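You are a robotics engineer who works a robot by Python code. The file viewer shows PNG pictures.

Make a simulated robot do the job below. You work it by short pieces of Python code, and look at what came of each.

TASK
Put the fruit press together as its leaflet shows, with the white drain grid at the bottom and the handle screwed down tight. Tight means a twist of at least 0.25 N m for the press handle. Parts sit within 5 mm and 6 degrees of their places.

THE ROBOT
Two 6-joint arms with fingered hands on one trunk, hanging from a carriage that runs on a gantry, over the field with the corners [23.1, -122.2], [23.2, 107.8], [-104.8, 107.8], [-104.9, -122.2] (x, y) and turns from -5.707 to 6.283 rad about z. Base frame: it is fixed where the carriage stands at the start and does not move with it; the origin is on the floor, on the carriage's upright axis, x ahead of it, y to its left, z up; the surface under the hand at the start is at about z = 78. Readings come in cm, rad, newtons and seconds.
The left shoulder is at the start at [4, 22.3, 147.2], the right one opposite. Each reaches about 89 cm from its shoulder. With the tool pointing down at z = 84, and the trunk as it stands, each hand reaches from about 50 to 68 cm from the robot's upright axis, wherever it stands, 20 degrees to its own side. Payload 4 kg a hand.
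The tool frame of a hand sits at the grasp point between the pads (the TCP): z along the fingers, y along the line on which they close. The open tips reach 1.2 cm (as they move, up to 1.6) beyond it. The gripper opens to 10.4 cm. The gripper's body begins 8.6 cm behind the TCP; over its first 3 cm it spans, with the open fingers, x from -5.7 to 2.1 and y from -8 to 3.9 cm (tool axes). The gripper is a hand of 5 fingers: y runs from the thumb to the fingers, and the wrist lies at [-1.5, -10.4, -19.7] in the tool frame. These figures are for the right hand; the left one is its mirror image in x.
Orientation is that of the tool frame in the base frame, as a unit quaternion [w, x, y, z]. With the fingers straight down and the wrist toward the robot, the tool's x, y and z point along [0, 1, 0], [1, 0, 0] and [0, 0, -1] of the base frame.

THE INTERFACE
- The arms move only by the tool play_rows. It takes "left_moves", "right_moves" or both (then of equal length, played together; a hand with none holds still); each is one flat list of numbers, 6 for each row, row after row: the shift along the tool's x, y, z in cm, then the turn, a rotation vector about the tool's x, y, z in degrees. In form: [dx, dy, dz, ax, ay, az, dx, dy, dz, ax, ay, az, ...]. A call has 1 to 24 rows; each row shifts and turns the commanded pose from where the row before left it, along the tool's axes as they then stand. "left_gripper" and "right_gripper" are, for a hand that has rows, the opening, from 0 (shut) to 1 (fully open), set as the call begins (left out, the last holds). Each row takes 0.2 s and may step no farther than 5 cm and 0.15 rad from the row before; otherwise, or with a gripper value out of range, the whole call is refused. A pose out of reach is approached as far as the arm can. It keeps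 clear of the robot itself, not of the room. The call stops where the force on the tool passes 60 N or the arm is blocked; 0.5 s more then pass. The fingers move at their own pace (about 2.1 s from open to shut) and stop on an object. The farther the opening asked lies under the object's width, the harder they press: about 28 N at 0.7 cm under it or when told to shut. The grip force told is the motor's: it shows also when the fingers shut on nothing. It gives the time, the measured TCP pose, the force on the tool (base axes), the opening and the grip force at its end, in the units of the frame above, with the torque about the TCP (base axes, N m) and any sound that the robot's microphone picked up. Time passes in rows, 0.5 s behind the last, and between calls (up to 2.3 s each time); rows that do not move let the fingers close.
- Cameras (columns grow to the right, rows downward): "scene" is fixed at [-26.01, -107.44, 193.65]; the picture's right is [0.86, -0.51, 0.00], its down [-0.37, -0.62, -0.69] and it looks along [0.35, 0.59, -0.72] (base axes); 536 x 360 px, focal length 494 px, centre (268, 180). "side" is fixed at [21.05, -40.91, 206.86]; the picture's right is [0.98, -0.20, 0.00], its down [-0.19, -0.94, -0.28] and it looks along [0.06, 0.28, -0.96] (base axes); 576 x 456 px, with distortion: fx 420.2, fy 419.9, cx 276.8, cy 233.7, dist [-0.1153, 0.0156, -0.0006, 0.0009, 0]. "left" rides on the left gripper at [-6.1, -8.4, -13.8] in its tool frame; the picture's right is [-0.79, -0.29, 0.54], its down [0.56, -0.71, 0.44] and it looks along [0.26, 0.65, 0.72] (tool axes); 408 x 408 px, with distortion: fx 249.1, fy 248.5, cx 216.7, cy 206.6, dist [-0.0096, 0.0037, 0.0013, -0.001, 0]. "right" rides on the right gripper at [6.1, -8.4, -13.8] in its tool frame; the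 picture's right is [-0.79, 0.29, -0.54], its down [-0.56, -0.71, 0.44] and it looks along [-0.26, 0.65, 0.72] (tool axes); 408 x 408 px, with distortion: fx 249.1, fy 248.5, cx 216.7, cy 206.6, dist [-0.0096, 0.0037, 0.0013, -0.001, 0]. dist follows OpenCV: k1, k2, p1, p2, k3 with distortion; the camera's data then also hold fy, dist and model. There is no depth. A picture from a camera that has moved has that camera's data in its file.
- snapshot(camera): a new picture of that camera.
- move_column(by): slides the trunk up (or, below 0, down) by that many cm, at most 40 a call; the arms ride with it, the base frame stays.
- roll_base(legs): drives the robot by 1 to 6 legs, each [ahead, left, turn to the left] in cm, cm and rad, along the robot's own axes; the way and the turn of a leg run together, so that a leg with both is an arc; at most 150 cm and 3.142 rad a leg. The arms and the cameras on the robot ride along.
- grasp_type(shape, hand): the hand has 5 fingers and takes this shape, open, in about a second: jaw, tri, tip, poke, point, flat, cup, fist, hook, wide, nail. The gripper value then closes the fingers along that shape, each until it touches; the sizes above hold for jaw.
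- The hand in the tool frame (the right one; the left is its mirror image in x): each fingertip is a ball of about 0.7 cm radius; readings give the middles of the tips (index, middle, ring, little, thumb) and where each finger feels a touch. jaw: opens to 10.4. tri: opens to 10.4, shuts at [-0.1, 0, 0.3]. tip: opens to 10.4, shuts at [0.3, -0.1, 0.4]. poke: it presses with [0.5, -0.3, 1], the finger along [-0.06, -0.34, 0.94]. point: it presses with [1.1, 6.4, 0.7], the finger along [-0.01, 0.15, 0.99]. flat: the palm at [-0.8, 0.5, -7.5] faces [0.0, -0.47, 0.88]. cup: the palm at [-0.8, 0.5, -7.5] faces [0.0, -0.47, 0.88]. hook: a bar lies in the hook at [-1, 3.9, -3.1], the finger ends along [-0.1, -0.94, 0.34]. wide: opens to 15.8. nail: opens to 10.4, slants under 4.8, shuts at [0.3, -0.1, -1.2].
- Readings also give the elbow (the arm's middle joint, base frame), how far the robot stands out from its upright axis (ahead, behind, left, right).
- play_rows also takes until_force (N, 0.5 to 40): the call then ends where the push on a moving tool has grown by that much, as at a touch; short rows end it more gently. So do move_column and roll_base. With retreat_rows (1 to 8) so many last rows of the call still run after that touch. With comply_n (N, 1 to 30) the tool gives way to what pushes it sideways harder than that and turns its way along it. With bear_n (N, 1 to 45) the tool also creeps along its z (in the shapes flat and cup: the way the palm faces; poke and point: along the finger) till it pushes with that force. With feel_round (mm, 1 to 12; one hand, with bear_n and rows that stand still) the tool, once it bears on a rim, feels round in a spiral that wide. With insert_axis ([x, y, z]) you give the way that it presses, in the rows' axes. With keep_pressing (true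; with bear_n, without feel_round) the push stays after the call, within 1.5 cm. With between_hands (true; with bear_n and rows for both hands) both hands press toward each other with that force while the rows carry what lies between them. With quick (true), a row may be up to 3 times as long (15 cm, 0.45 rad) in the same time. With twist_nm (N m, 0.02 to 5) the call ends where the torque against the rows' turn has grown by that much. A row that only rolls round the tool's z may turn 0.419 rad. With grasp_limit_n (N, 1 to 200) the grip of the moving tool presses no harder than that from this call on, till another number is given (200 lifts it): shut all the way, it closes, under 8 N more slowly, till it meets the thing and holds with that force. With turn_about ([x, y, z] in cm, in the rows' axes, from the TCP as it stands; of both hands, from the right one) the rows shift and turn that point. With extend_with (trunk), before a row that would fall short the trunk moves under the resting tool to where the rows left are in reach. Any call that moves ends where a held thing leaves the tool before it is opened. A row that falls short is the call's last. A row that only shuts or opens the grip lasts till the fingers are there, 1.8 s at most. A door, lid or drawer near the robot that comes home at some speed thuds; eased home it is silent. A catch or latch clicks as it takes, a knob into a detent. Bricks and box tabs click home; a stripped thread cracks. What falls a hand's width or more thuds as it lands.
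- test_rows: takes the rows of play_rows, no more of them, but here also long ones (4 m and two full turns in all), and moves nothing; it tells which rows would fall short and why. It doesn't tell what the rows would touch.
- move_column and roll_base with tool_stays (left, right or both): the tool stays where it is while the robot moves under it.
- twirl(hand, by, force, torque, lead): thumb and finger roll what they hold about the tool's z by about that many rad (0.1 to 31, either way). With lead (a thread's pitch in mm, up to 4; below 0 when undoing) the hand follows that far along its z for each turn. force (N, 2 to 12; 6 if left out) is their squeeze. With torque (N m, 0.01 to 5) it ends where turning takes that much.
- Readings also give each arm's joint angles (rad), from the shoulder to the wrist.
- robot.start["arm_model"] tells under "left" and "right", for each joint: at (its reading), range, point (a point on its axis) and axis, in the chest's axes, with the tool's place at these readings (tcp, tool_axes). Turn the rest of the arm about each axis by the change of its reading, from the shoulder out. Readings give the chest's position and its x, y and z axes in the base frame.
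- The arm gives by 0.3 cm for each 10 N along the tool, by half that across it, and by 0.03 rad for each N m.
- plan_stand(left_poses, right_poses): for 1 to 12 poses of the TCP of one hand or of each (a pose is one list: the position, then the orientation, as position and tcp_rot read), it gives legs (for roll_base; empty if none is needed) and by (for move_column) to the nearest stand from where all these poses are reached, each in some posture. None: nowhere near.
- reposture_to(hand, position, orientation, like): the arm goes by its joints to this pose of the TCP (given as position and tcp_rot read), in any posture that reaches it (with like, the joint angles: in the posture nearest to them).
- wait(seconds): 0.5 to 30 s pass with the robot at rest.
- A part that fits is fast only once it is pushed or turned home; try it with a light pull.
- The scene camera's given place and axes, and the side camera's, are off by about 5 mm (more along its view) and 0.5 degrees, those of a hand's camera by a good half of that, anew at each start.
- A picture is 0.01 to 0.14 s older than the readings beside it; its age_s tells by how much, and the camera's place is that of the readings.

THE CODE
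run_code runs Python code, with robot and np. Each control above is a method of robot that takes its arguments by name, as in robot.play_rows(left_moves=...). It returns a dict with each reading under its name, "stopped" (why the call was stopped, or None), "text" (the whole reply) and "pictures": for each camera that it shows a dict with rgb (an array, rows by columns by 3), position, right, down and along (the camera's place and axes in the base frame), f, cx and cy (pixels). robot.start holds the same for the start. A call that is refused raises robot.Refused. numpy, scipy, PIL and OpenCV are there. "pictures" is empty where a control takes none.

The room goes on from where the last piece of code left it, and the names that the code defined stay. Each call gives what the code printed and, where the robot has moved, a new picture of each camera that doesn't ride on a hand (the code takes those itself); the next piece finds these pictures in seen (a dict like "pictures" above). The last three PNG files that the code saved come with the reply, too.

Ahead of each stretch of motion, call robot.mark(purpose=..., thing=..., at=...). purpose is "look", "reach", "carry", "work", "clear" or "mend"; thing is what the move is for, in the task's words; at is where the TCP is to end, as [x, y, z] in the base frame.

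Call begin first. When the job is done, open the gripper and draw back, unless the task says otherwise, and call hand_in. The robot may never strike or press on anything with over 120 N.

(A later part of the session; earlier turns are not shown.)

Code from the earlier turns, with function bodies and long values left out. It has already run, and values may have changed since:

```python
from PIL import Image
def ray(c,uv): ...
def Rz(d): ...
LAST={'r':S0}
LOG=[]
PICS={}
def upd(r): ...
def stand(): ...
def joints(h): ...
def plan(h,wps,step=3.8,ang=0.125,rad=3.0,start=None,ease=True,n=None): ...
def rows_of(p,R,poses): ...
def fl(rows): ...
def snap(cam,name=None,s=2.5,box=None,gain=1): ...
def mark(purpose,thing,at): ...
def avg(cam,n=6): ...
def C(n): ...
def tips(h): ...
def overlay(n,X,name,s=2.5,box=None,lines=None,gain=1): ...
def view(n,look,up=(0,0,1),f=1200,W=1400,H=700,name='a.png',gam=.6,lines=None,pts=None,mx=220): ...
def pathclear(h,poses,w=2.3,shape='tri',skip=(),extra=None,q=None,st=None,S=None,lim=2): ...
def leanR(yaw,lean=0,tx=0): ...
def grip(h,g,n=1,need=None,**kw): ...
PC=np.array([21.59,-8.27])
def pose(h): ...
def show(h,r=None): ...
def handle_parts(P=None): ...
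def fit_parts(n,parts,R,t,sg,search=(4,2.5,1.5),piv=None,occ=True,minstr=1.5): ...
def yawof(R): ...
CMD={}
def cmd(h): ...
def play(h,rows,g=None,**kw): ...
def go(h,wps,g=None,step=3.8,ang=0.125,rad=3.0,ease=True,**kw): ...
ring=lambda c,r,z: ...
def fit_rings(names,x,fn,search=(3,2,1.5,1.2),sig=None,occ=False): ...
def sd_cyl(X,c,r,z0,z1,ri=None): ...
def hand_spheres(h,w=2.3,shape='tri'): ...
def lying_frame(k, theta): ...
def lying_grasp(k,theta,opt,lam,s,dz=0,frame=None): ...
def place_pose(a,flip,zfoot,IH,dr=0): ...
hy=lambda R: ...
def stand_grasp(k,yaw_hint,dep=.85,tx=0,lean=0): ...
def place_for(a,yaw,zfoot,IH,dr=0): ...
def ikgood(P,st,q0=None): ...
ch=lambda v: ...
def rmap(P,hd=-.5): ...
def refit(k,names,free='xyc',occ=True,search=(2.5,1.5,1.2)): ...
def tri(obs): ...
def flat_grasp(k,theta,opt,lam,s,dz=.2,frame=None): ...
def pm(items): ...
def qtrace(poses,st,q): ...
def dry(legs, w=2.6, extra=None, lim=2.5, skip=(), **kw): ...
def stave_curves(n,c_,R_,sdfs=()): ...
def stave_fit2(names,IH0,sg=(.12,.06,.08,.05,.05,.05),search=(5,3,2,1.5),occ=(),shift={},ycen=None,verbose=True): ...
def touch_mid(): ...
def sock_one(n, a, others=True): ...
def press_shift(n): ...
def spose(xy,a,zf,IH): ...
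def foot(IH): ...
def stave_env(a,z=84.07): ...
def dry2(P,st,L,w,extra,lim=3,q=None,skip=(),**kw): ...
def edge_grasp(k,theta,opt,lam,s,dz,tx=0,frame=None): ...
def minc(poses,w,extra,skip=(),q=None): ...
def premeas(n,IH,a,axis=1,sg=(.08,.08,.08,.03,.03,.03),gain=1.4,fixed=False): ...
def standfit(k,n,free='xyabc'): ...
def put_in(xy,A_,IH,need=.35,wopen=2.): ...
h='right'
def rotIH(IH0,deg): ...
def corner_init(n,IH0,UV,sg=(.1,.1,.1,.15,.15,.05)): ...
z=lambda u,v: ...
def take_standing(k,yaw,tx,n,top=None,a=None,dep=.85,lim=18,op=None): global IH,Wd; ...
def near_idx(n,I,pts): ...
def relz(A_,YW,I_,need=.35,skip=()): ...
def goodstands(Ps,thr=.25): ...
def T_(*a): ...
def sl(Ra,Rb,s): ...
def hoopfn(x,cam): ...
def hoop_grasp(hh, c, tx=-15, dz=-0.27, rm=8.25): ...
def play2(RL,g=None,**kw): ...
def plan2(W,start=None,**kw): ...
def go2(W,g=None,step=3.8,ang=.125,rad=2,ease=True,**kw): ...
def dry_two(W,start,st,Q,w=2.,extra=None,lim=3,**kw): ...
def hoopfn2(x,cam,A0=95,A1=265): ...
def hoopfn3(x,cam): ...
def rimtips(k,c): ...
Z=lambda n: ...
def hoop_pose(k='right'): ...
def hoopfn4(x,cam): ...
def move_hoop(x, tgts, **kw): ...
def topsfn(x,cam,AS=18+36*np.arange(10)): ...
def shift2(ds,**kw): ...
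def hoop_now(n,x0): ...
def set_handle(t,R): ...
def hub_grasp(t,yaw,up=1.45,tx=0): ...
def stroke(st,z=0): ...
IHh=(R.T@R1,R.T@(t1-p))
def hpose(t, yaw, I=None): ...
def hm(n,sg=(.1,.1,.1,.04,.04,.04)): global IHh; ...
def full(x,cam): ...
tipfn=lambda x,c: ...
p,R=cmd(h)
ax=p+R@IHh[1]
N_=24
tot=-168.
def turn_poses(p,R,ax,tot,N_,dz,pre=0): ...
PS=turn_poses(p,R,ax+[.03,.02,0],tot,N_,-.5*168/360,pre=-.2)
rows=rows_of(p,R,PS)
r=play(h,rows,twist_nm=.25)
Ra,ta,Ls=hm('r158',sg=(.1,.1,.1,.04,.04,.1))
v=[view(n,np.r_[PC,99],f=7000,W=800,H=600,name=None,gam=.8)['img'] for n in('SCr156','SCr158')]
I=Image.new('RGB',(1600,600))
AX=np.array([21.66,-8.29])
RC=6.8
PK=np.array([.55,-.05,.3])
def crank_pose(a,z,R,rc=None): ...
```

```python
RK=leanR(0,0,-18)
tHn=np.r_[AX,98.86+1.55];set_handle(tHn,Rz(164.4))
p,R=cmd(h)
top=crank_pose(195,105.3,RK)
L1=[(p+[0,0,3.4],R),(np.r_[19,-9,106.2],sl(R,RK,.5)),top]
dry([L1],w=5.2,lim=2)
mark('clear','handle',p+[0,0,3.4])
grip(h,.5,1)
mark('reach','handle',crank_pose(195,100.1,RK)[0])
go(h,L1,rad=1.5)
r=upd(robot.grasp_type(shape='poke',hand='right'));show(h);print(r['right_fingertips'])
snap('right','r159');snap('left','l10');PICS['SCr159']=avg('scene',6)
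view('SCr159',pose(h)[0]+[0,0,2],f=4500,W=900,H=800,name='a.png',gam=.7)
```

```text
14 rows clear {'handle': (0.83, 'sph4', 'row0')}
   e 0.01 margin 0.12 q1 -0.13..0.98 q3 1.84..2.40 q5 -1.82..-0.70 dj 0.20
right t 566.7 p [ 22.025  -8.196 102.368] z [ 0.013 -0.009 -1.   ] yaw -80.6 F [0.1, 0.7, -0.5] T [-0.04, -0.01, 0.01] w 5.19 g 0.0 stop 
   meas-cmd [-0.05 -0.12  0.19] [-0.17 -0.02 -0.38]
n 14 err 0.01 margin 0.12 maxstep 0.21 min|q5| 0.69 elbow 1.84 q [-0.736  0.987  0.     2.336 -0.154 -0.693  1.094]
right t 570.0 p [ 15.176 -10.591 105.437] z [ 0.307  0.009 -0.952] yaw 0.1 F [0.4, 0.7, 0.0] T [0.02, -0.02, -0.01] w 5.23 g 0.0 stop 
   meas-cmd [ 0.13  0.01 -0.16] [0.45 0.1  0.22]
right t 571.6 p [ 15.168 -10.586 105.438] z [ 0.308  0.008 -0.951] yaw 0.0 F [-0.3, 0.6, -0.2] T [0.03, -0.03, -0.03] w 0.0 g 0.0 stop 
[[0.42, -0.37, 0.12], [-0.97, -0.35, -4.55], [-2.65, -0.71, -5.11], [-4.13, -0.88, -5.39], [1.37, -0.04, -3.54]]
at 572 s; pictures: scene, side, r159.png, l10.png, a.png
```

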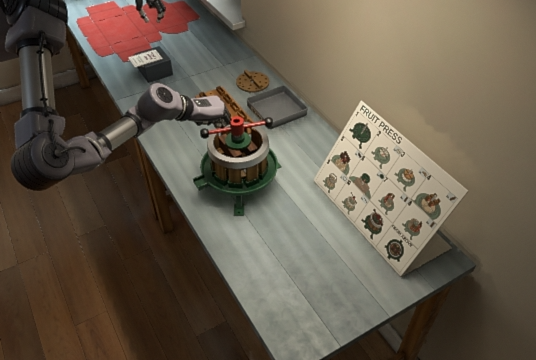

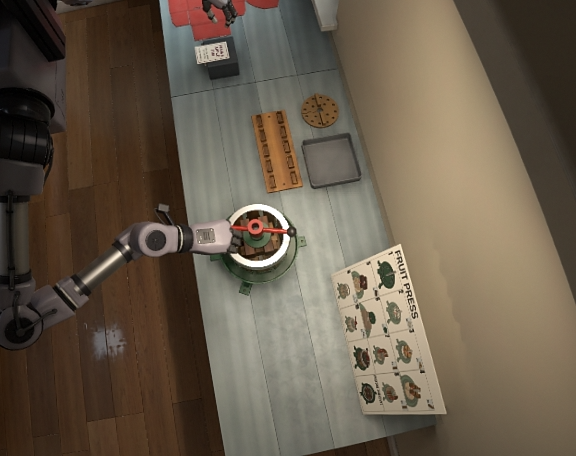

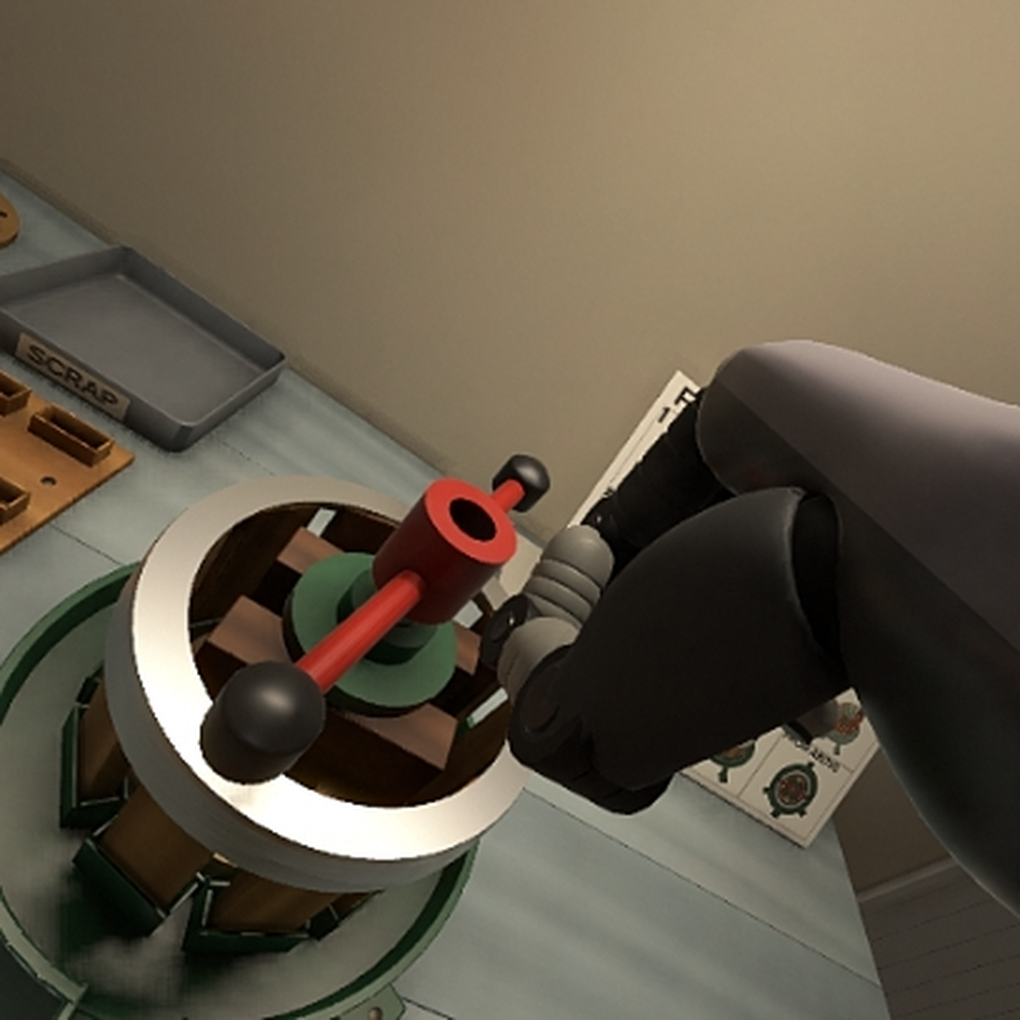

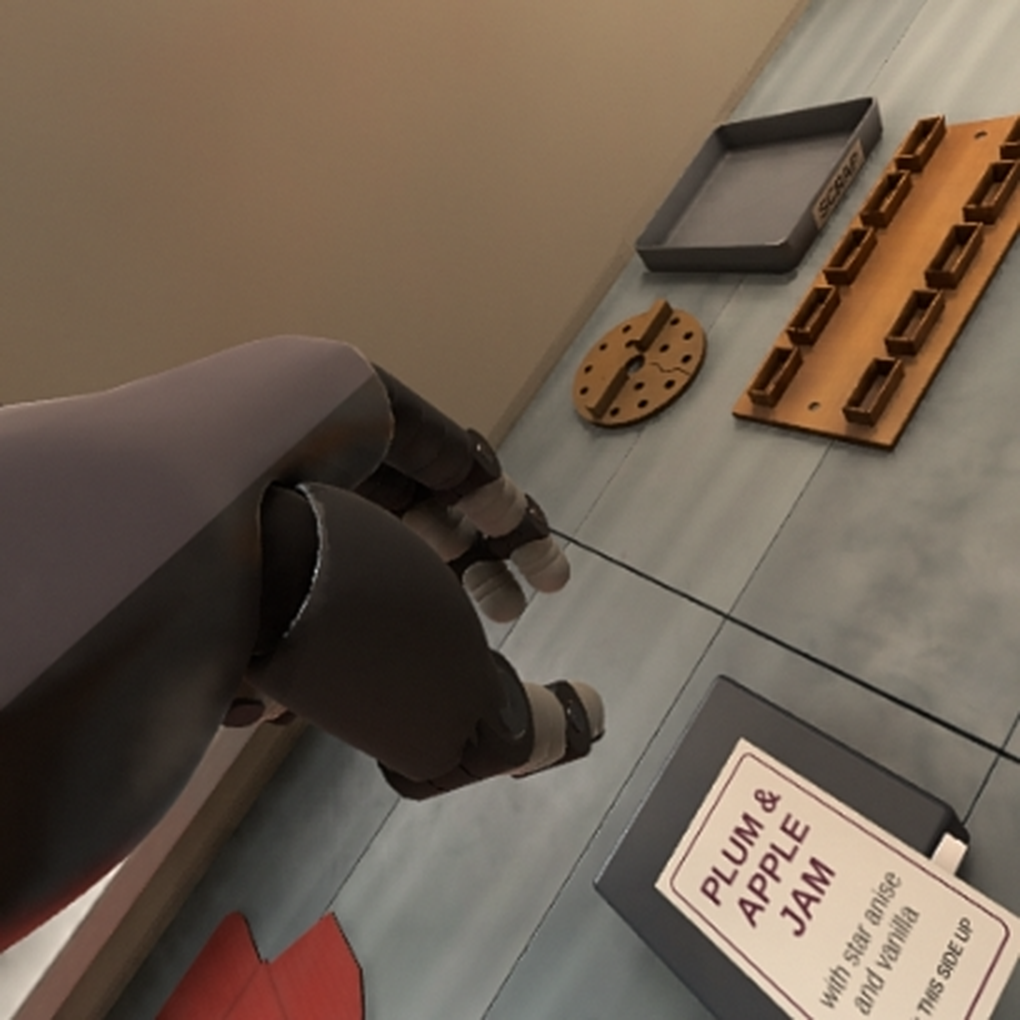

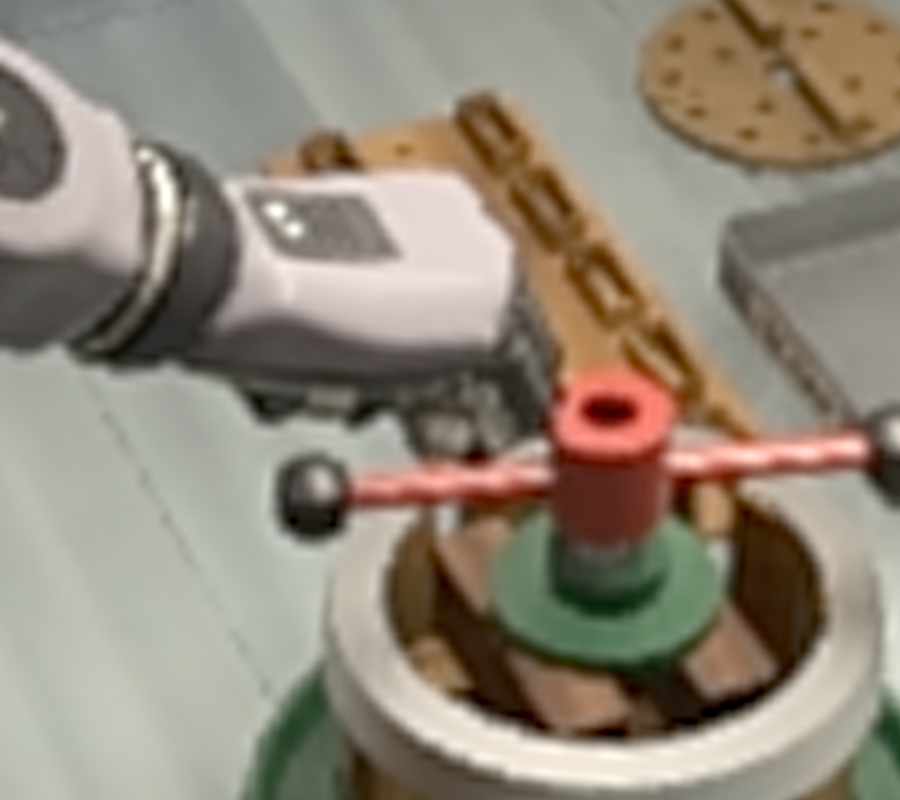

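```python
def toolray(n,uv,x):
    c=C(n);tp,tR=PICS[n]['tp'],PICS[n]['tR'];d=tR.T@ray(c,np.array(uv,float)/2.5-.5)[0];o=tR.T@(c['position']-tp);return o+d*(x-o[0])/d[0]
print('tri',PICS['r153']['tips'],toolray('r153',(551,520),1.6),toolray('r153',(604,463),1.9),toolray('r153',(578,738),1.1),toolray('r153',(510,720),.8))
print('poke',toolray('r159',(498,630),1.35),toolray('r159',(604,520),1.8),toolray('r159',(540,728),1.9),toolray('r159',(540,728),1.5))
SPK=np.array([(.42,-.37,.12,.76),(.65,.85,-.95,.85),(.8,1.8,-1.9,.9),(.95,2.7,-2.9,1.),(1.05,2.9,-5,1.1),
 (1.37,-.04,-3.54,.84),(1.1,-1.6,-3.2,.95),(.7,-3.2,-4.1,1.2),(.3,-3.7,-6,1.8),(0,-4.8,-8.8,2.1),
 (-.97,-.35,-4.55,.8),(-1,.5,-3.1,.85),(-1,2.6,-2.7,1.),(-1,3,-5,1.1),(-2.65,-.71,-5.11,.8),(-2.8,.1,-3.6,.85),(-2.9,2.1,-3,1.),(-4.13,-.88,-5.39,.8),(-4.4,-.3,-4.3,.8),(-4.6,1.5,-3.9,1.)])
SPK=np.vstack([SPK,hand_spheres(h,1)[16:20],hand_spheres(h,1)[25:]])
def sph_lines(n,S_):
    tp,tR=PICS[n]['tp'],PICS[n]['tR'];c=C(n);o=[]
    for s in S_:
        X_=tp+tR@s[:3];d=X_-c['position'];d/=np.linalg.norm(d);u=np.cross(d,[0,0,1]);u/=np.linalg.norm(u);v=np.cross(d,u);A=np.linspace(0,6.29,30)[:,None];o.append(X_+s[3]*(np.cos(A)*u+np.sin(A)*v))
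    return o
overlay('r159',None,'a.png',5,(170,140,370,340),sph_lines('r159',SPK[:10]),2.5)
R1,t1,Ls=fit_parts('r159',handle_parts(),Rz(164.4),tHn,(.15,.15,.2,.02,.02,.1),search=(5,3,2,1.5),occ=False);print(t1,yawof(R1),R1[:,2])
a2=fit_rings(['r159'],[21.62,-8.25,95.45],full,search=(4,2.5,1.5),sig=[1,1,.3])
overlay('r159',None,'b.png',4,(30,160,260,360),Ls+[ring(AX,2,97.25),ring(AX,3.8,95.85)],1.5)
```

```text
tri [[0.65, 2.06, 0.39], [-1.02, 2.14, 0.43], [-2.64, -0.74, -5.41], [-4.2, -0.94, -6.15], [-0.01, -2.22, 0.27]] [ 1.6    2.521 -1.548] [ 1.9    2.587 -4.262] [ 1.1   -4.324 -5.12 ] [ 0.8   -3.084 -1.648]
poke [ 1.35  -0.522 -0.267] [ 1.8    0.264 -4.992] [ 1.9   -4.587 -5.275] [ 1.5   -4.22  -4.493]
shift [0.062 0.021 0.273] deg [0.195 0.192 0.326] n 388
[ 21.722  -8.269 100.683] 164.72628856224853 [ 0.003 -0.003  1.   ]
[21.75 -8.34 95.5 ] n 210 med 0.23
at 572 s; pictures: a.png, b.png
```

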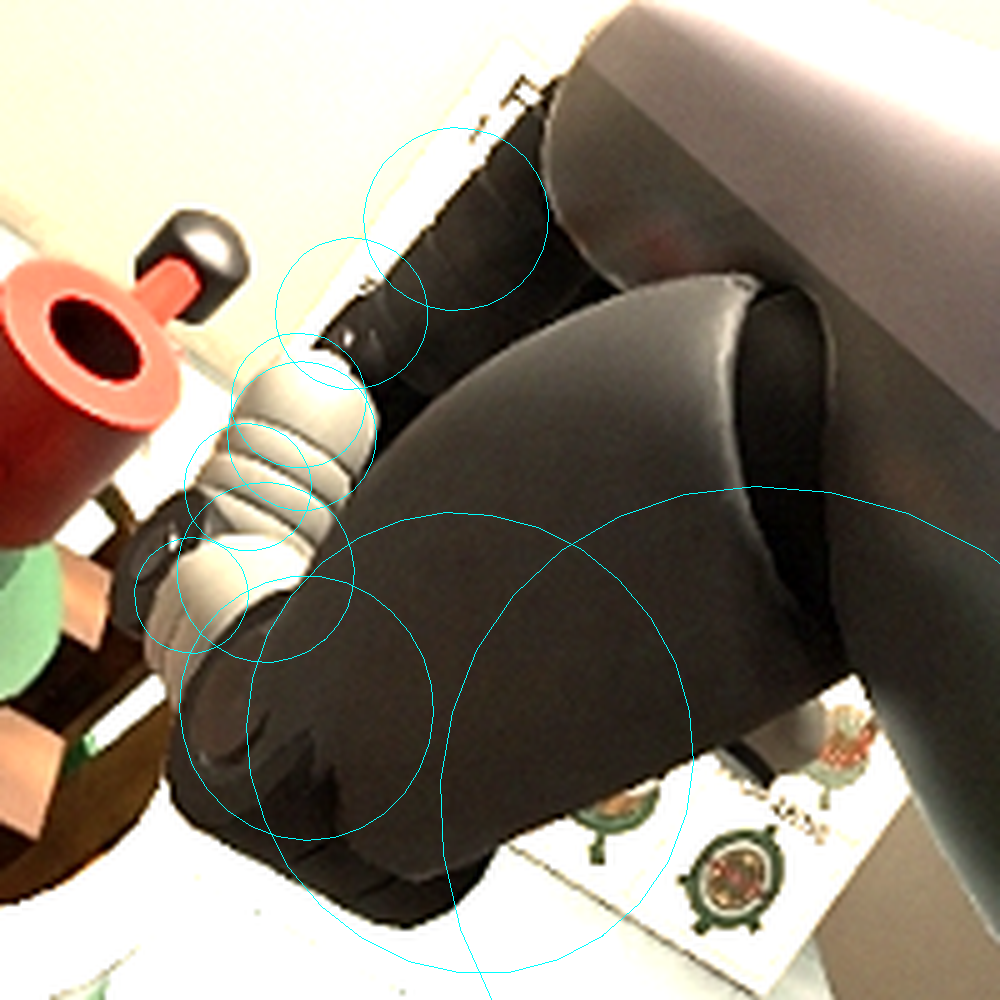

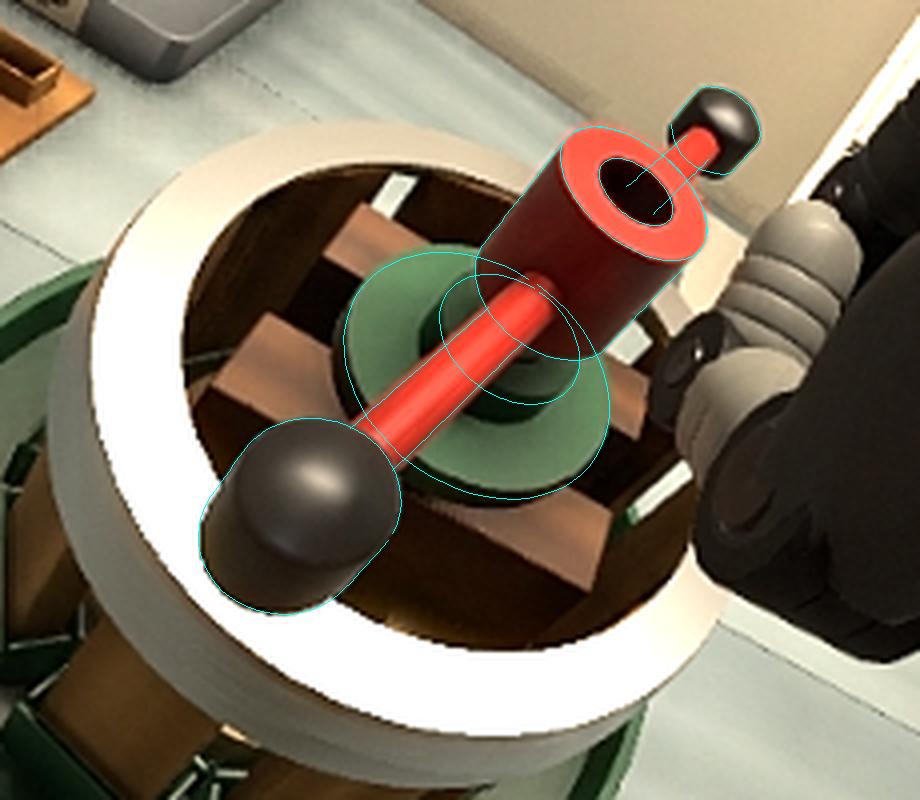

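```python
SPK[:9]=[(.42,-.37,.12,.74),(.5,.95,-1.2,.85),(.55,1.45,-2.2,.9),(.7,2.1,-3.3,1.),(.9,2.7,-5.2,1.1),(1.37,-.04,-3.54,.84),(1.55,-2.,-3.,.95),(1.1,-4.,-4.4,1.2),(.4,-4,-6.2,1.8)]
PK=SPK[0,:3].copy()
def hsdf(Y,zr,hd):
    Q=(Y-np.r_[AX,zr])@Rz(hd);ax_=np.abs(Q[:,0])
    hub=sd_cyl(Q,[0,0],2,-1.55,2.45);rod=np.linalg.norm(np.c_[np.maximum(ax_-9.6,0),Q[:,1],Q[:,2]],axis=1)-.52
    knob=sd_cyl(np.c_[ax_,Q[:,1],Q[:,2]],[9.6,0],1.3,-1.2,1.2);return np.c_[hub,rod,knob]
for tx in (-20,-12,-5):
  for lean in (0,10,-10):
    for rc in (6.4,6.9):
        R_=leanR(0,lean,tx);w=np.full(3,9.);wi=[None]*3
        for a in np.arange(0,360,10):
            p_,_=crank_pose(a,100-.2,R_,rc);X_=p_+SPK[:,:3]@R_.T;D=hsdf(X_,100,a-np.degrees(np.arcsin(1.26/rc)))-SPK[:,3:4];D[0,1]=9
            for j in range(3):
                if D[:,j].min()<w[j]: w[j]=D[:,j].min();wi[j]=(int(a),int(D[:,j].argmin()))
        print(tx,lean,rc,w.round(2),wi)
```

```text
-20 0 6.4 [-0.84  0.19  0.02] [(0, 7), (110, 1), (180, 6)]
-20 0 6.9 [-0.84  0.19  0.02] [(350, 7), (110, 1), (180, 6)]
-20 10 6.4 [-0.77  0.18  0.18] [(0, 7), (90, 1), (180, 6)]
-20 10 6.9 [-0.77  0.18  0.16] [(0, 7), (90, 1), (20, 1)]
-20 -10 6.4 [-1.01  0.13 -0.21] [(0, 7), (130, 1), (180, 6)]
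-20 -10 6.9 [-1.01  0.13 -0.21] [(340, 7), (130, 1), (160, 6)]
-12 0 6.4 [-0.18  0.02  0.36] [(350, 7), (110, 1), (180, 6)]
-12 0 6.9 [-0.12  0.02 -0.07] [(350, 7), (110, 1), (40, 1)]
-12 10 6.4 [-0.67  0.    0.38] [(110, 16), (90, 1), (20, 1)]
-12 10 6.9 [-0.28  0.   -0.08] [(110, 16), (90, 1), (20, 1)]
-12 -10 6.4 [-0.36 -0.03  0.13] [(340, 7), (120, 1), (180, 6)]
-12 -10 6.9 [-0.32 -0.03 -0.13] [(340, 7), (120, 1), (50, 1)]
-5 0 6.4 [-0.19 -0.14  0.21] [(120, 16), (110, 1), (40, 1)]
-5 0 6.9 [ 0.16 -0.14 -0.27] [(120, 16), (100, 1), (40, 1)]
-5 10 6.4 [-0.95 -0.15  0.2 ] [(120, 16), (90, 1), (20, 1)]
-5 10 6.9 [-0.52 -0.15 -0.27] [(120, 16), (90, 1), (30, 1)]
-5 -10 6.4 [ 0.16 -0.18  0.16] [(340, 7), (120, 1), (50, 1)]
-5 -10 6.9 [ 0.3  -0.18 -0.31] [(340, 7), (120, 1), (50, 1)]
at 572 s; pictures: none, as the robot has not moved
```

```python
SPT=SPK.copy();SPT[:5]=[(1.1,6.3,0,.74),(1.1,5.95,-1.8,.85),(1.1,5.5,-3,.9),(1.05,4.9,-4.2,1.),(1.,3.8,-5.8,1.1)]
PK=SPT[0,:3].copy()
for tx in (8,15,22):
    for rc in (6.0,6.6):
      for dz in (-.2,-.6):
        R_=leanR(0,0,tx);w=np.full(3,9.);wi=[None]*3
        for a in np.arange(0,360,10):
            p_,_=crank_pose(a,100+dz,R_,rc);X_=p_+SPT[:,:3]@R_.T;D=hsdf(X_,100,a-np.degrees(np.arcsin(1.26/rc)))-SPT[:,3:4];D[:2,1]=9
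            for j in range(3):
                if D[:,j].min()<w[j]: w[j]=D[:,j].min();wi[j]=(int(a),int(D[:,j].argmin()))
        print(tx,rc,dz,w.round(2),wi)
for yaw in (-10,0,10):
    R_=leanR(yaw,0,20);Ps=[crank_pose(-a,99.5,R_,6.4) for a in np.arange(0,361,15)]
    q=ikgood(Ps[0],stand())[1];print(yaw,end=' ')
    if q is not None: qtrace(Ps,stand(),q)
```

```text
8 6.0 -0.2 [-0.45  1.48  0.79] [(30, 12), (240, 12), (230, 12)]
8 6.0 -0.6 [-0.82  1.08  0.39] [(30, 12), (240, 12), (230, 12)]
8 6.6 -0.2 [-0.11  1.48  0.79] [(30, 12), (20, 12), (230, 12)]
8 6.6 -0.6 [-0.49  1.09  0.39] [(40, 16), (20, 12), (230, 12)]
15 6.0 -0.2 [0.02 1.74 1.17] [(40, 12), (100, 2), (230, 12)]
15 6.0 -0.6 [-0.31  1.38  0.77] [(40, 12), (100, 2), (230, 12)]
15 6.6 -0.2 [0.33 1.74 1.14] [(40, 16), (100, 2), (30, 1)]
15 6.6 -0.6 [-0.07  1.38  0.77] [(40, 16), (100, 2), (230, 12)]
22 6.0 -0.2 [0.47 1.59 1.48] [(40, 12), (100, 2), (30, 1)]
22 6.0 -0.6 [0.16 1.21 1.09] [(40, 12), (100, 2), (240, 12)]
22 6.6 -0.2 [0.7  1.59 0.91] [(50, 16), (100, 2), (30, 1)]
22 6.6 -0.6 [0.3  1.21 0.87] [(50, 16), (100, 2), (30, 1)]
-10    e 0.00 margin 0.06 q1 -0.01..0.80 q3 1.95..2.38 q5 -1.95..-1.58 dj 0.15
0    e 0.00 margin 0.07 q1 0.08..0.93 q3 1.94..2.38 q5 -1.94..-1.44 dj 0.16
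10    e 0.00 margin 0.08 q1 0.15..1.03 q3 1.91..2.36 q5 -1.93..-1.34 dj 0.16
at 572 s; pictures: none, as the robot has not moved
```

```python
RC=6.6
for s in [(-28,26),(-31,26),(-34,26),(-34,22)]:
  for yaw in (-10,5):
    R_=leanR(yaw,0,24);Ps=[crank_pose(-a,100.4,R_) for a in np.arange(0,361,15)];S_=(*s,141.15,-.7)
    q=ikgood(Ps[0],S_)[1];print(s,yaw,end=' ')
    if q is not None: qtrace(Ps,S_,q)
    else: print()
print(joints(h))
```

```text
(-28, 26) -10    e 0.92 margin 0.00 q1 -0.00..0.56 q3 1.67..2.19 q5 -2.01..-1.85 dj 0.10
(-28, 26) 5    e 0.50 margin 0.00 q1 0.07..0.64 q3 1.64..2.18 q5 -2.01..-1.79 dj 0.10
(-31, 26) -10    e 0.20 margin 0.00 q1 -0.00..0.48 q3 1.53..2.08 q5 -2.01..-1.83 dj 0.09
(-31, 26) 5    e 0.00 margin 0.01 q1 0.06..0.54 q3 1.50..2.07 q5 -2.00..-1.81 dj 0.09
(-34, 26) -10    e 0.00 margin 0.02 q1 -0.00..0.41 q3 1.38..1.97 q5 -1.98..-1.77 dj 0.08
(-34, 26) 5    e 0.00 margin 0.04 q1 0.05..0.46 q3 1.34..1.95 q5 -1.97..-1.75 dj 0.08
(-34, 22) -10    e 0.00 margin 0.01 q1 -0.13..0.28 q3 1.41..1.98 q5 -2.00..-1.79 dj 0.08
(-34, 22) 5    e 0.00 margin 0.01 q1 -0.07..0.34 q3 1.38..1.97 q5 -2.00..-1.78 dj 0.08
[-0.756  1.018  0.     2.323 -0.182 -0.67   1.152]
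at 572 s; pictures: none, as the robot has not moved
```

```python
st=stand()
for zc in (149,154):
  for yaw,tx in ((0,24),(15,24),(-15,24),(0,20)):
    R_=leanR(yaw,0,tx);Ps=[crank_pose(-a,100.4,R_) for a in np.arange(0,361,15)];S_=(st[0],st[1],zc,st[3])
    q=ikgood(Ps[0],S_)[1];print(zc,yaw,tx,end=' ')
    if q is not None: qtrace(Ps,S_,q)
    else: print()
print(LAST['r']['text'].split('trunk travel')[1][:40])
```

```text
149 0 24    e 0.00 margin 0.22 q1 0.05..0.63 q3 1.73..2.18 q5 -1.79..-1.55 dj 0.10
149 15 24    e 0.00 margin 0.21 q1 0.12..0.69 q3 1.69..2.16 q5 -1.79..-1.51 dj 0.10
149 -15 24    e 0.00 margin 0.22 q1 -0.03..0.55 q3 1.75..2.18 q5 -1.79..-1.62 dj 0.10
149 0 20    e 0.00 margin 0.30 q1 0.05..0.66 q3 1.78..2.21 q5 -1.70..-1.43 dj 0.10
154 0 24    e 0.01 margin 0.38 q1 0.04..0.52 q3 1.60..2.04 q5 -1.63..-1.46 dj 0.08
154 15 24    e 0.00 margin 0.37 q1 0.11..0.57 q3 1.56..2.02 q5 -1.63..-1.45 dj 0.07
154 -15 24    e 0.00 margin 0.38 q1 -0.02..0.45 q3 1.62..2.04 q5 -1.62..-1.51 dj 0.08
154 0 20    e 0.01 margin 0.45 q1 0.05..0.54 q3 1.65..2.06 q5 -1.54..-1.36 dj 0.08
 left (down, up): [-66.5, 13.5]
robot x,
at 572 s; pictures: none, as the robot has not moved
```

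```python
r=upd(robot.move_column(by=12,tool_stays='right'));CMD.clear();print(stand(),r['stopped'])
r=upd(robot.grasp_type(shape='point',hand='right'));show(h);print(r['right_fingertips'])
snap('right','r160');PICS['SCr160']=avg('scene',6)
overlay('r160',None,'a.png',5,(170,120,370,320),sph_lines('r160',SPT[:13]),2.2)
view('SCr160',pose(h)[0]+[2,0,2],f=4500,W=900,H=800,name='b.png',gam=.7)
```

```text
(-22.39, 26.28, 153.15, -0.7448776576893544) None
right t 575.7 p [ 15.133 -10.653 105.441] z [ 0.308  0.008 -0.951] yaw 0.0 F [-0.8, 0.4, -0.8] T [0.05, -0.02, 0.01] w 0.0 g 0.1 stop 
[[1.22, 6.35, -0.1], [-1.01, -0.82, -5.48], [-2.57, -0.92, -5.74], [-4.2, -1.09, -6.28], [1.89, 3.27, -2.77]]
at 576 s; pictures: scene, side, r160.png, a.png, b.png
```

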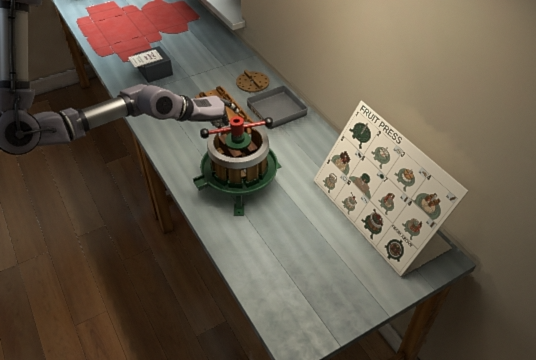

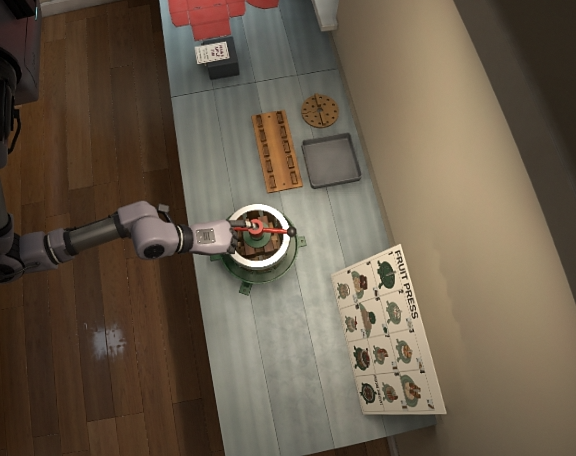

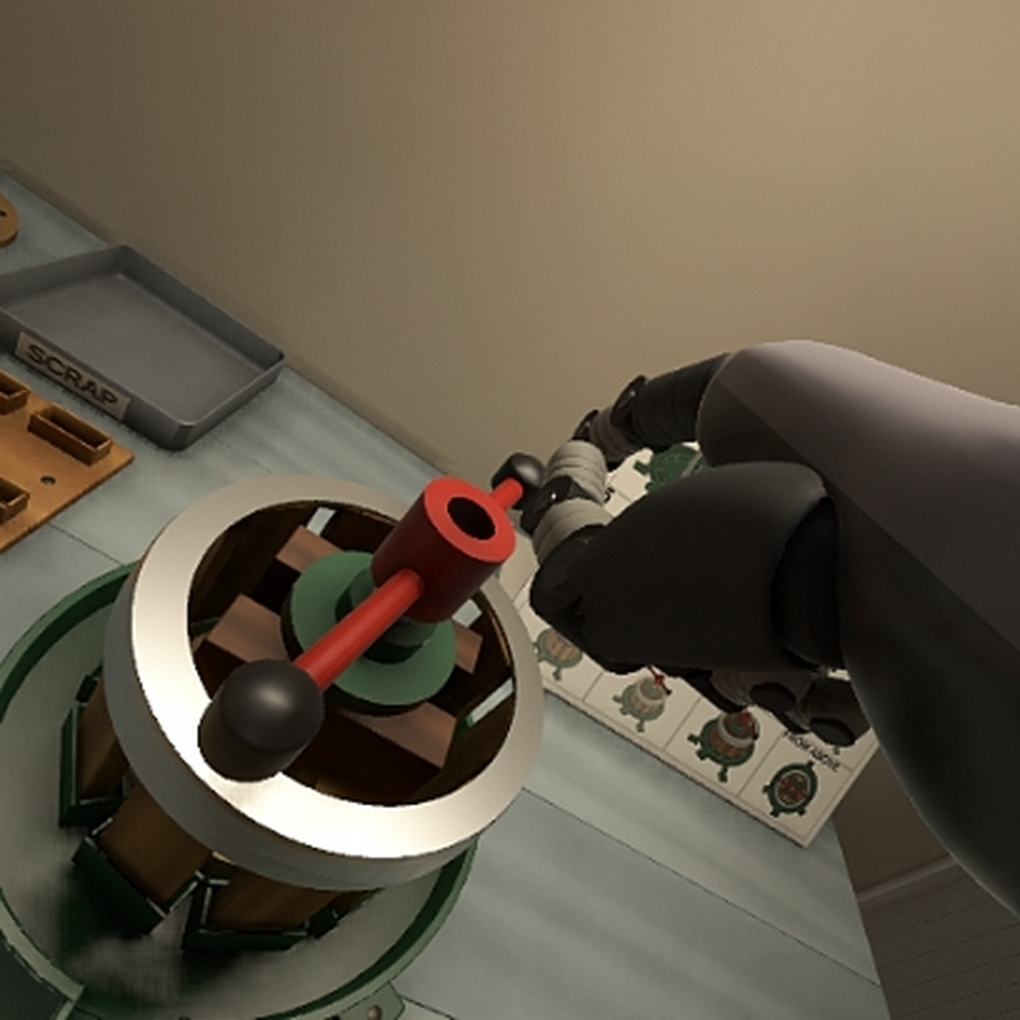

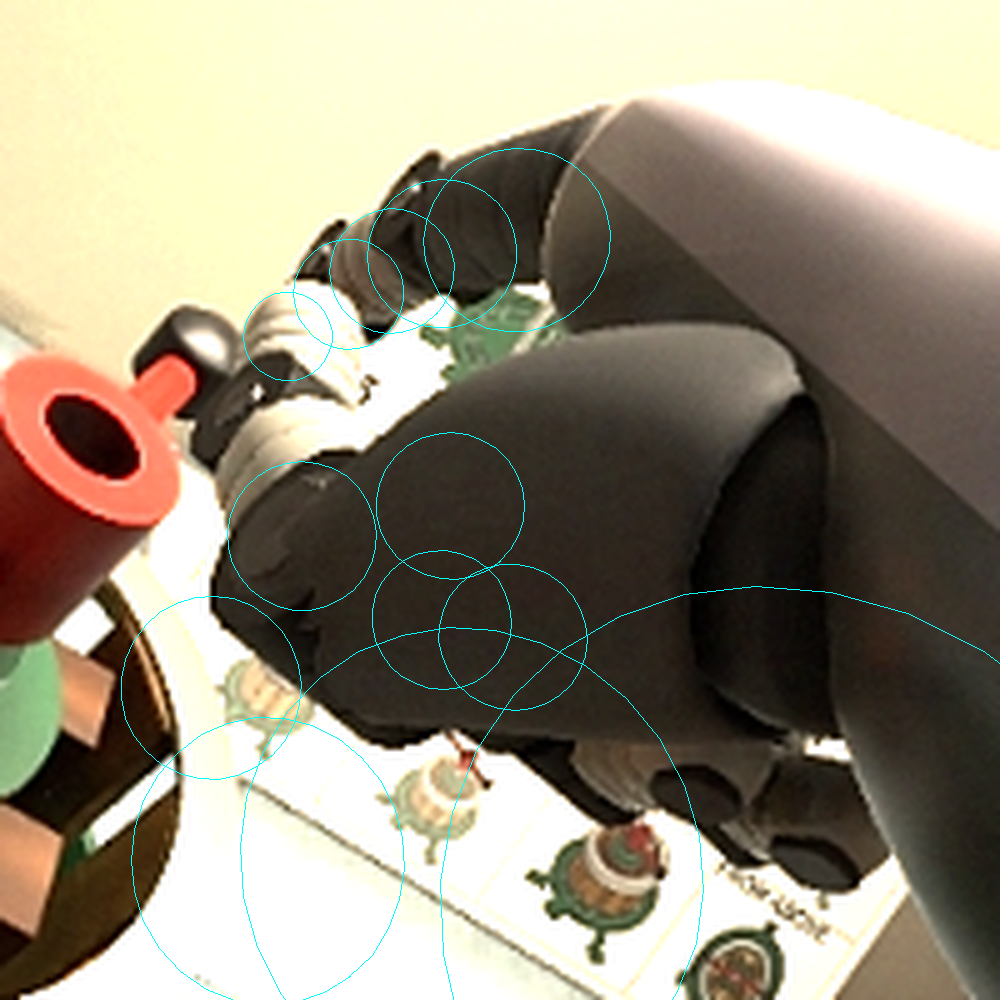

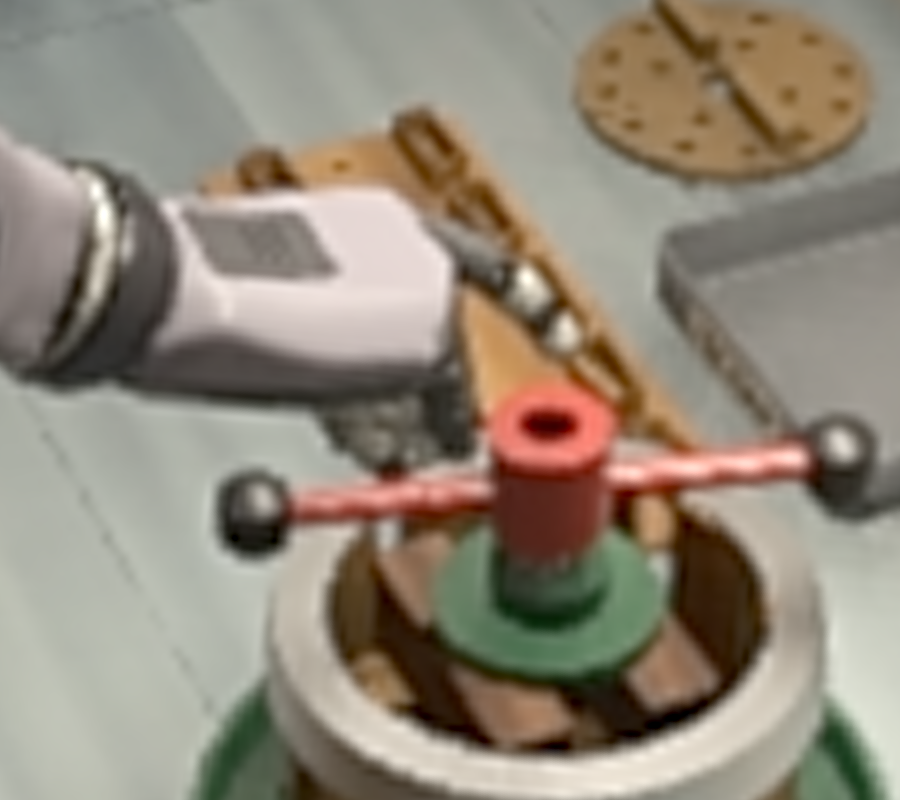

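```python
SPT[:10]=[(1.22,6.35,-.1,.74),(1.2,6.15,-1.9,.85),(1.15,5.7,-3.2,.9),(1.1,5.2,-4.5,1.),(1.,4,-6,1.1),(1.89,3.27,-2.77,.84),(1.9,1.2,-2.6,.95),(1.3,-1.3,-4.,1.2),(.6,-2.6,-6.2,1.8),(0,-4.3,-8.8,2.1)]
SPT[10:13]=[(-1,-.8,-5.5,.8),(-1,.1,-3.7,.85),(-1,2.2,-2.9,1.)]
PK=SPT[0,:3].copy()
for tx in (24,28,32):
    for rc in (6.3,6.7):
        R_=leanR(0,0,tx);w=np.full(3,9.);wi=[None]*3
        for a in np.arange(0,360,10):
            p_,_=crank_pose(a,100-.2,R_,rc);X_=p_+SPT[:,:3]@R_.T;D=hsdf(X_,100,a-np.degrees(np.arcsin(1.26/rc)))-SPT[:,3:4];D[:2,1]=9
            for j in range(3):
                if D[:,j].min()<w[j]: w[j]=D[:,j].min();wi[j]=(int(a),int(D[:,j].argmin()))
        print(tx,rc,w.round(2),wi)
def hfit(n,zr,hd):
    R1,t1,Ls=fit_parts(n,handle_parts(),Rz(hd),np.r_[AX,zr],(.15,.15,.25,.02,.02,.15),search=(6,4,2.5,1.5),occ=False)
    a2=fit_rings([n],[21.67,-8.31,95.48],full,search=(4,2.5,1.5),sig=[1,1,.3])
    print('rod z %.2f  (hoop %.2f) heading %.1f'%(t1[2],a2[2],yawof(R1)),R1[:,2],t1[:2]);return R1,t1,Ls
R1,t1,Ls=hfit('r160',100.6,164.6)
PICS['SDr160']=avg('side',6)
for n in('SCr160','SCr159'):
    R1,t1,Ls=fit_parts(n,handle_parts(),Rz(164.6),np.r_[AX,100.6],(.02,.02,.4,.005,.005,.03),search=(2.5,1.5,1.2),occ=False);print(t1)
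a2=fit_rings(['SCr160'],[21.67,-8.31,95.48],full,search=(2.5,1.5),sig=[.005,.005,1])
```

```text
24 6.3 [0.73 1.54 0.98] [(50, 16), (100, 2), (30, 1)]
24 6.7 [0.73 1.54 0.61] [(50, 16), (90, 2), (30, 1)]
28 6.3 [0.91 1.45 0.86] [(50, 16), (100, 2), (30, 1)]
28 6.7 [0.91 1.45 0.48] [(60, 16), (100, 2), (30, 1)]
32 6.3 [1.06 1.36 0.73] [(60, 16), (100, 2), (30, 1)]
32 6.7 [1.06 1.36 0.36] [(60, 16), (100, 2), (30, 1)]
shift [0.036 0.028 0.102] deg [0.324 0.165 0.172] n 390
[21.74 -8.34 95.52] n 213 med 0.14
rod z 100.70  (hoop 95.52) heading 164.8 [ 0.003 -0.006  1.   ] [21.696 -8.262]
shift [-0.001  0.001  0.096] deg [-0.008  0.002 -0.432] n 247
[ 21.659  -8.289 100.696]
shift [ 0.004 -0.001  0.119] deg [ 0.021  0.054 -0.712] n 266
[ 21.664  -8.291 100.719]
[21.67 -8.31 95.48] n 260 med 0.24
at 576 s; pictures: none, as the robot has not moved
```

```python
RC=6.4;RK=leanR(0,0,25);zr=100.68;hd=164.8
p,R=cmd(h);tip0=p+R@PK;print(tip0)
def via(t,R_): return np.array(t,float)-R_@PK,R_
L1=[via([17.5,-10.3,106.3],sl(R,RK,.65)),crank_pose(196,104,RK),crank_pose(194,zr-.2,RK)]
rows,PS=plan(h,L1,start=(p,R),step=2.5,ang=.11,rad=1.5)
print([round(float((hsdf(P[0]+SPT[:,:3]@P[1].T,zr,hd)-SPT[:,3:4]).min()),1) for P in PS]);q=qtrace(PS,stand(),joints(h))
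def crank_poses(a0,a1,z0,z1,per=18.,ease=True):
    n=int(np.ceil(abs(a1-a0)/per))+(2 if ease else 0);w=np.ones(n)
    if ease: w[0]=.45;w[1]=.7;w[-1]=.3;w[-2]=.6
    u=np.cumsum(w)/w.sum();return [crank_pose(a0+(a1-a0)*s,z0+(z1-z0)*s,RK) for s in u]
CP=crank_poses(194,176.2-360,zr-.2,zr-.2-.45);qtrace(CP,stand(),q);print(len(CP))
mark('reach','handle',L1[-1][0])
play(h,rows)
print('tip',tips(h)[0])
mark('work','handle',CP[-1][0])
r=play(h,rows_of(*cmd(h),CP))
print('tip',tips(h)[0])
snap('right','r161');R1,t1,Ls=hfit('r161',zr-.5,hd-5);overlay('r161',None,'a.png',2.5,None,Ls,1.5)
```

```text
[ 21.141  -9.433 107.499]
[3.5, 3.3, 3.1, 3.1, 3.3, 3.2, 3.4, 2.6, 1.9, 1.9]
   e 0.00 margin 0.31 q1 0.44..0.62 q3 2.03..2.20 q5 -1.60..-0.62 dj 0.15
   e 0.01 margin 0.34 q1 0.07..0.53 q3 1.62..2.05 q5 -1.67..-1.50 dj 0.09
23
right t 578.1 p [  9.691 -11.002 103.038] z [-0.426 -0.002 -0.905] yaw -0.1 F [-0.5, 0.2, -0.8] T [0.05, 0.0, -0.03] w 0.0 g 0.0 stop 
   meas-cmd [ 0.04  0.06 -0.04] [-0.18  0.23 -0.06]
tip [ 15.412  -9.777 100.394]
right t 583.1 p [  9.41   -9.277 102.729] z [-0.421 -0.006 -0.907] yaw -0.2 F [-0.3, -0.3, -0.9] T [-0.04, -0.01, -0.02] w 9.59 g 0.1 stop 
    right_touch: [[1.78, 6.42, -0.08], -, -, -, -]
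   meas-cmd [-0.07 -0.19  0.11] [-0.38 -0.08 -0.05]
tip [ 15.04   -8.1   100.051]
shift [ 0.043 -0.098  0.232] deg [-0.699 -0.432 -1.704] n 314
[21.72 -8.46 95.77] n 165 med 0.15
rod z 100.41  (hoop 95.77) heading 158.1 [-0.007  0.012  1.   ] [21.703 -8.388]
at 583 s; pictures: scene, side, r161.png, a.png
```

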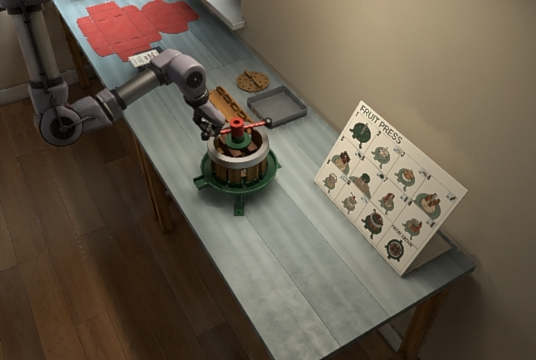

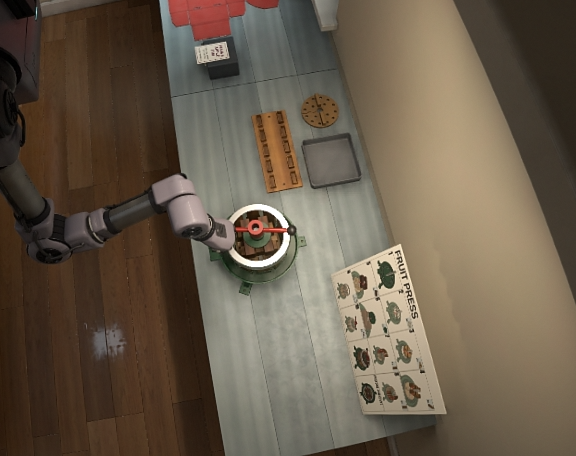

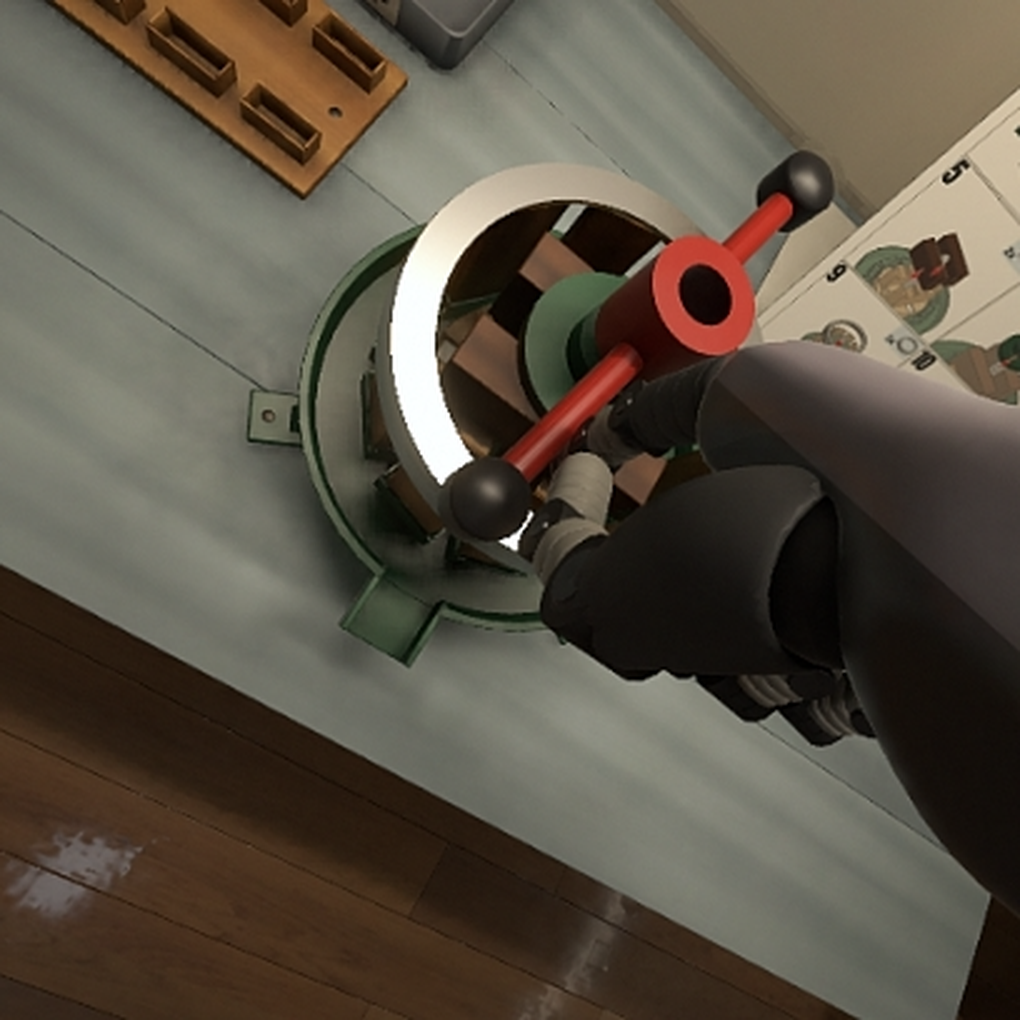

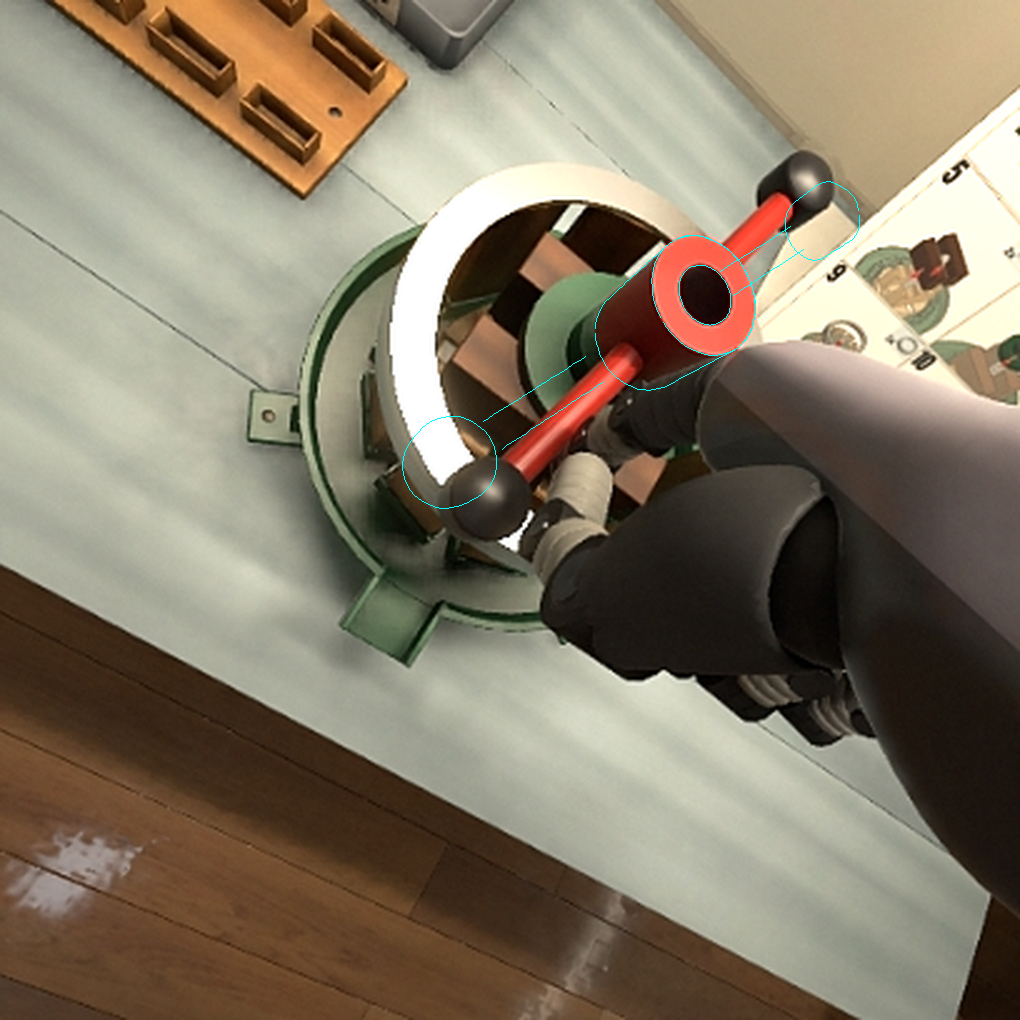

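```python
import inspect
print(pose('right'))
```

```text
(array([  9.41 ,  -9.277, 102.729]), array([[ 0.001,  0.907, -0.421],
       [ 1.   , -0.004, -0.006],
       [-0.007, -0.421, -0.907]]))
at 583 s; pictures: none, as the robot has not moved
```

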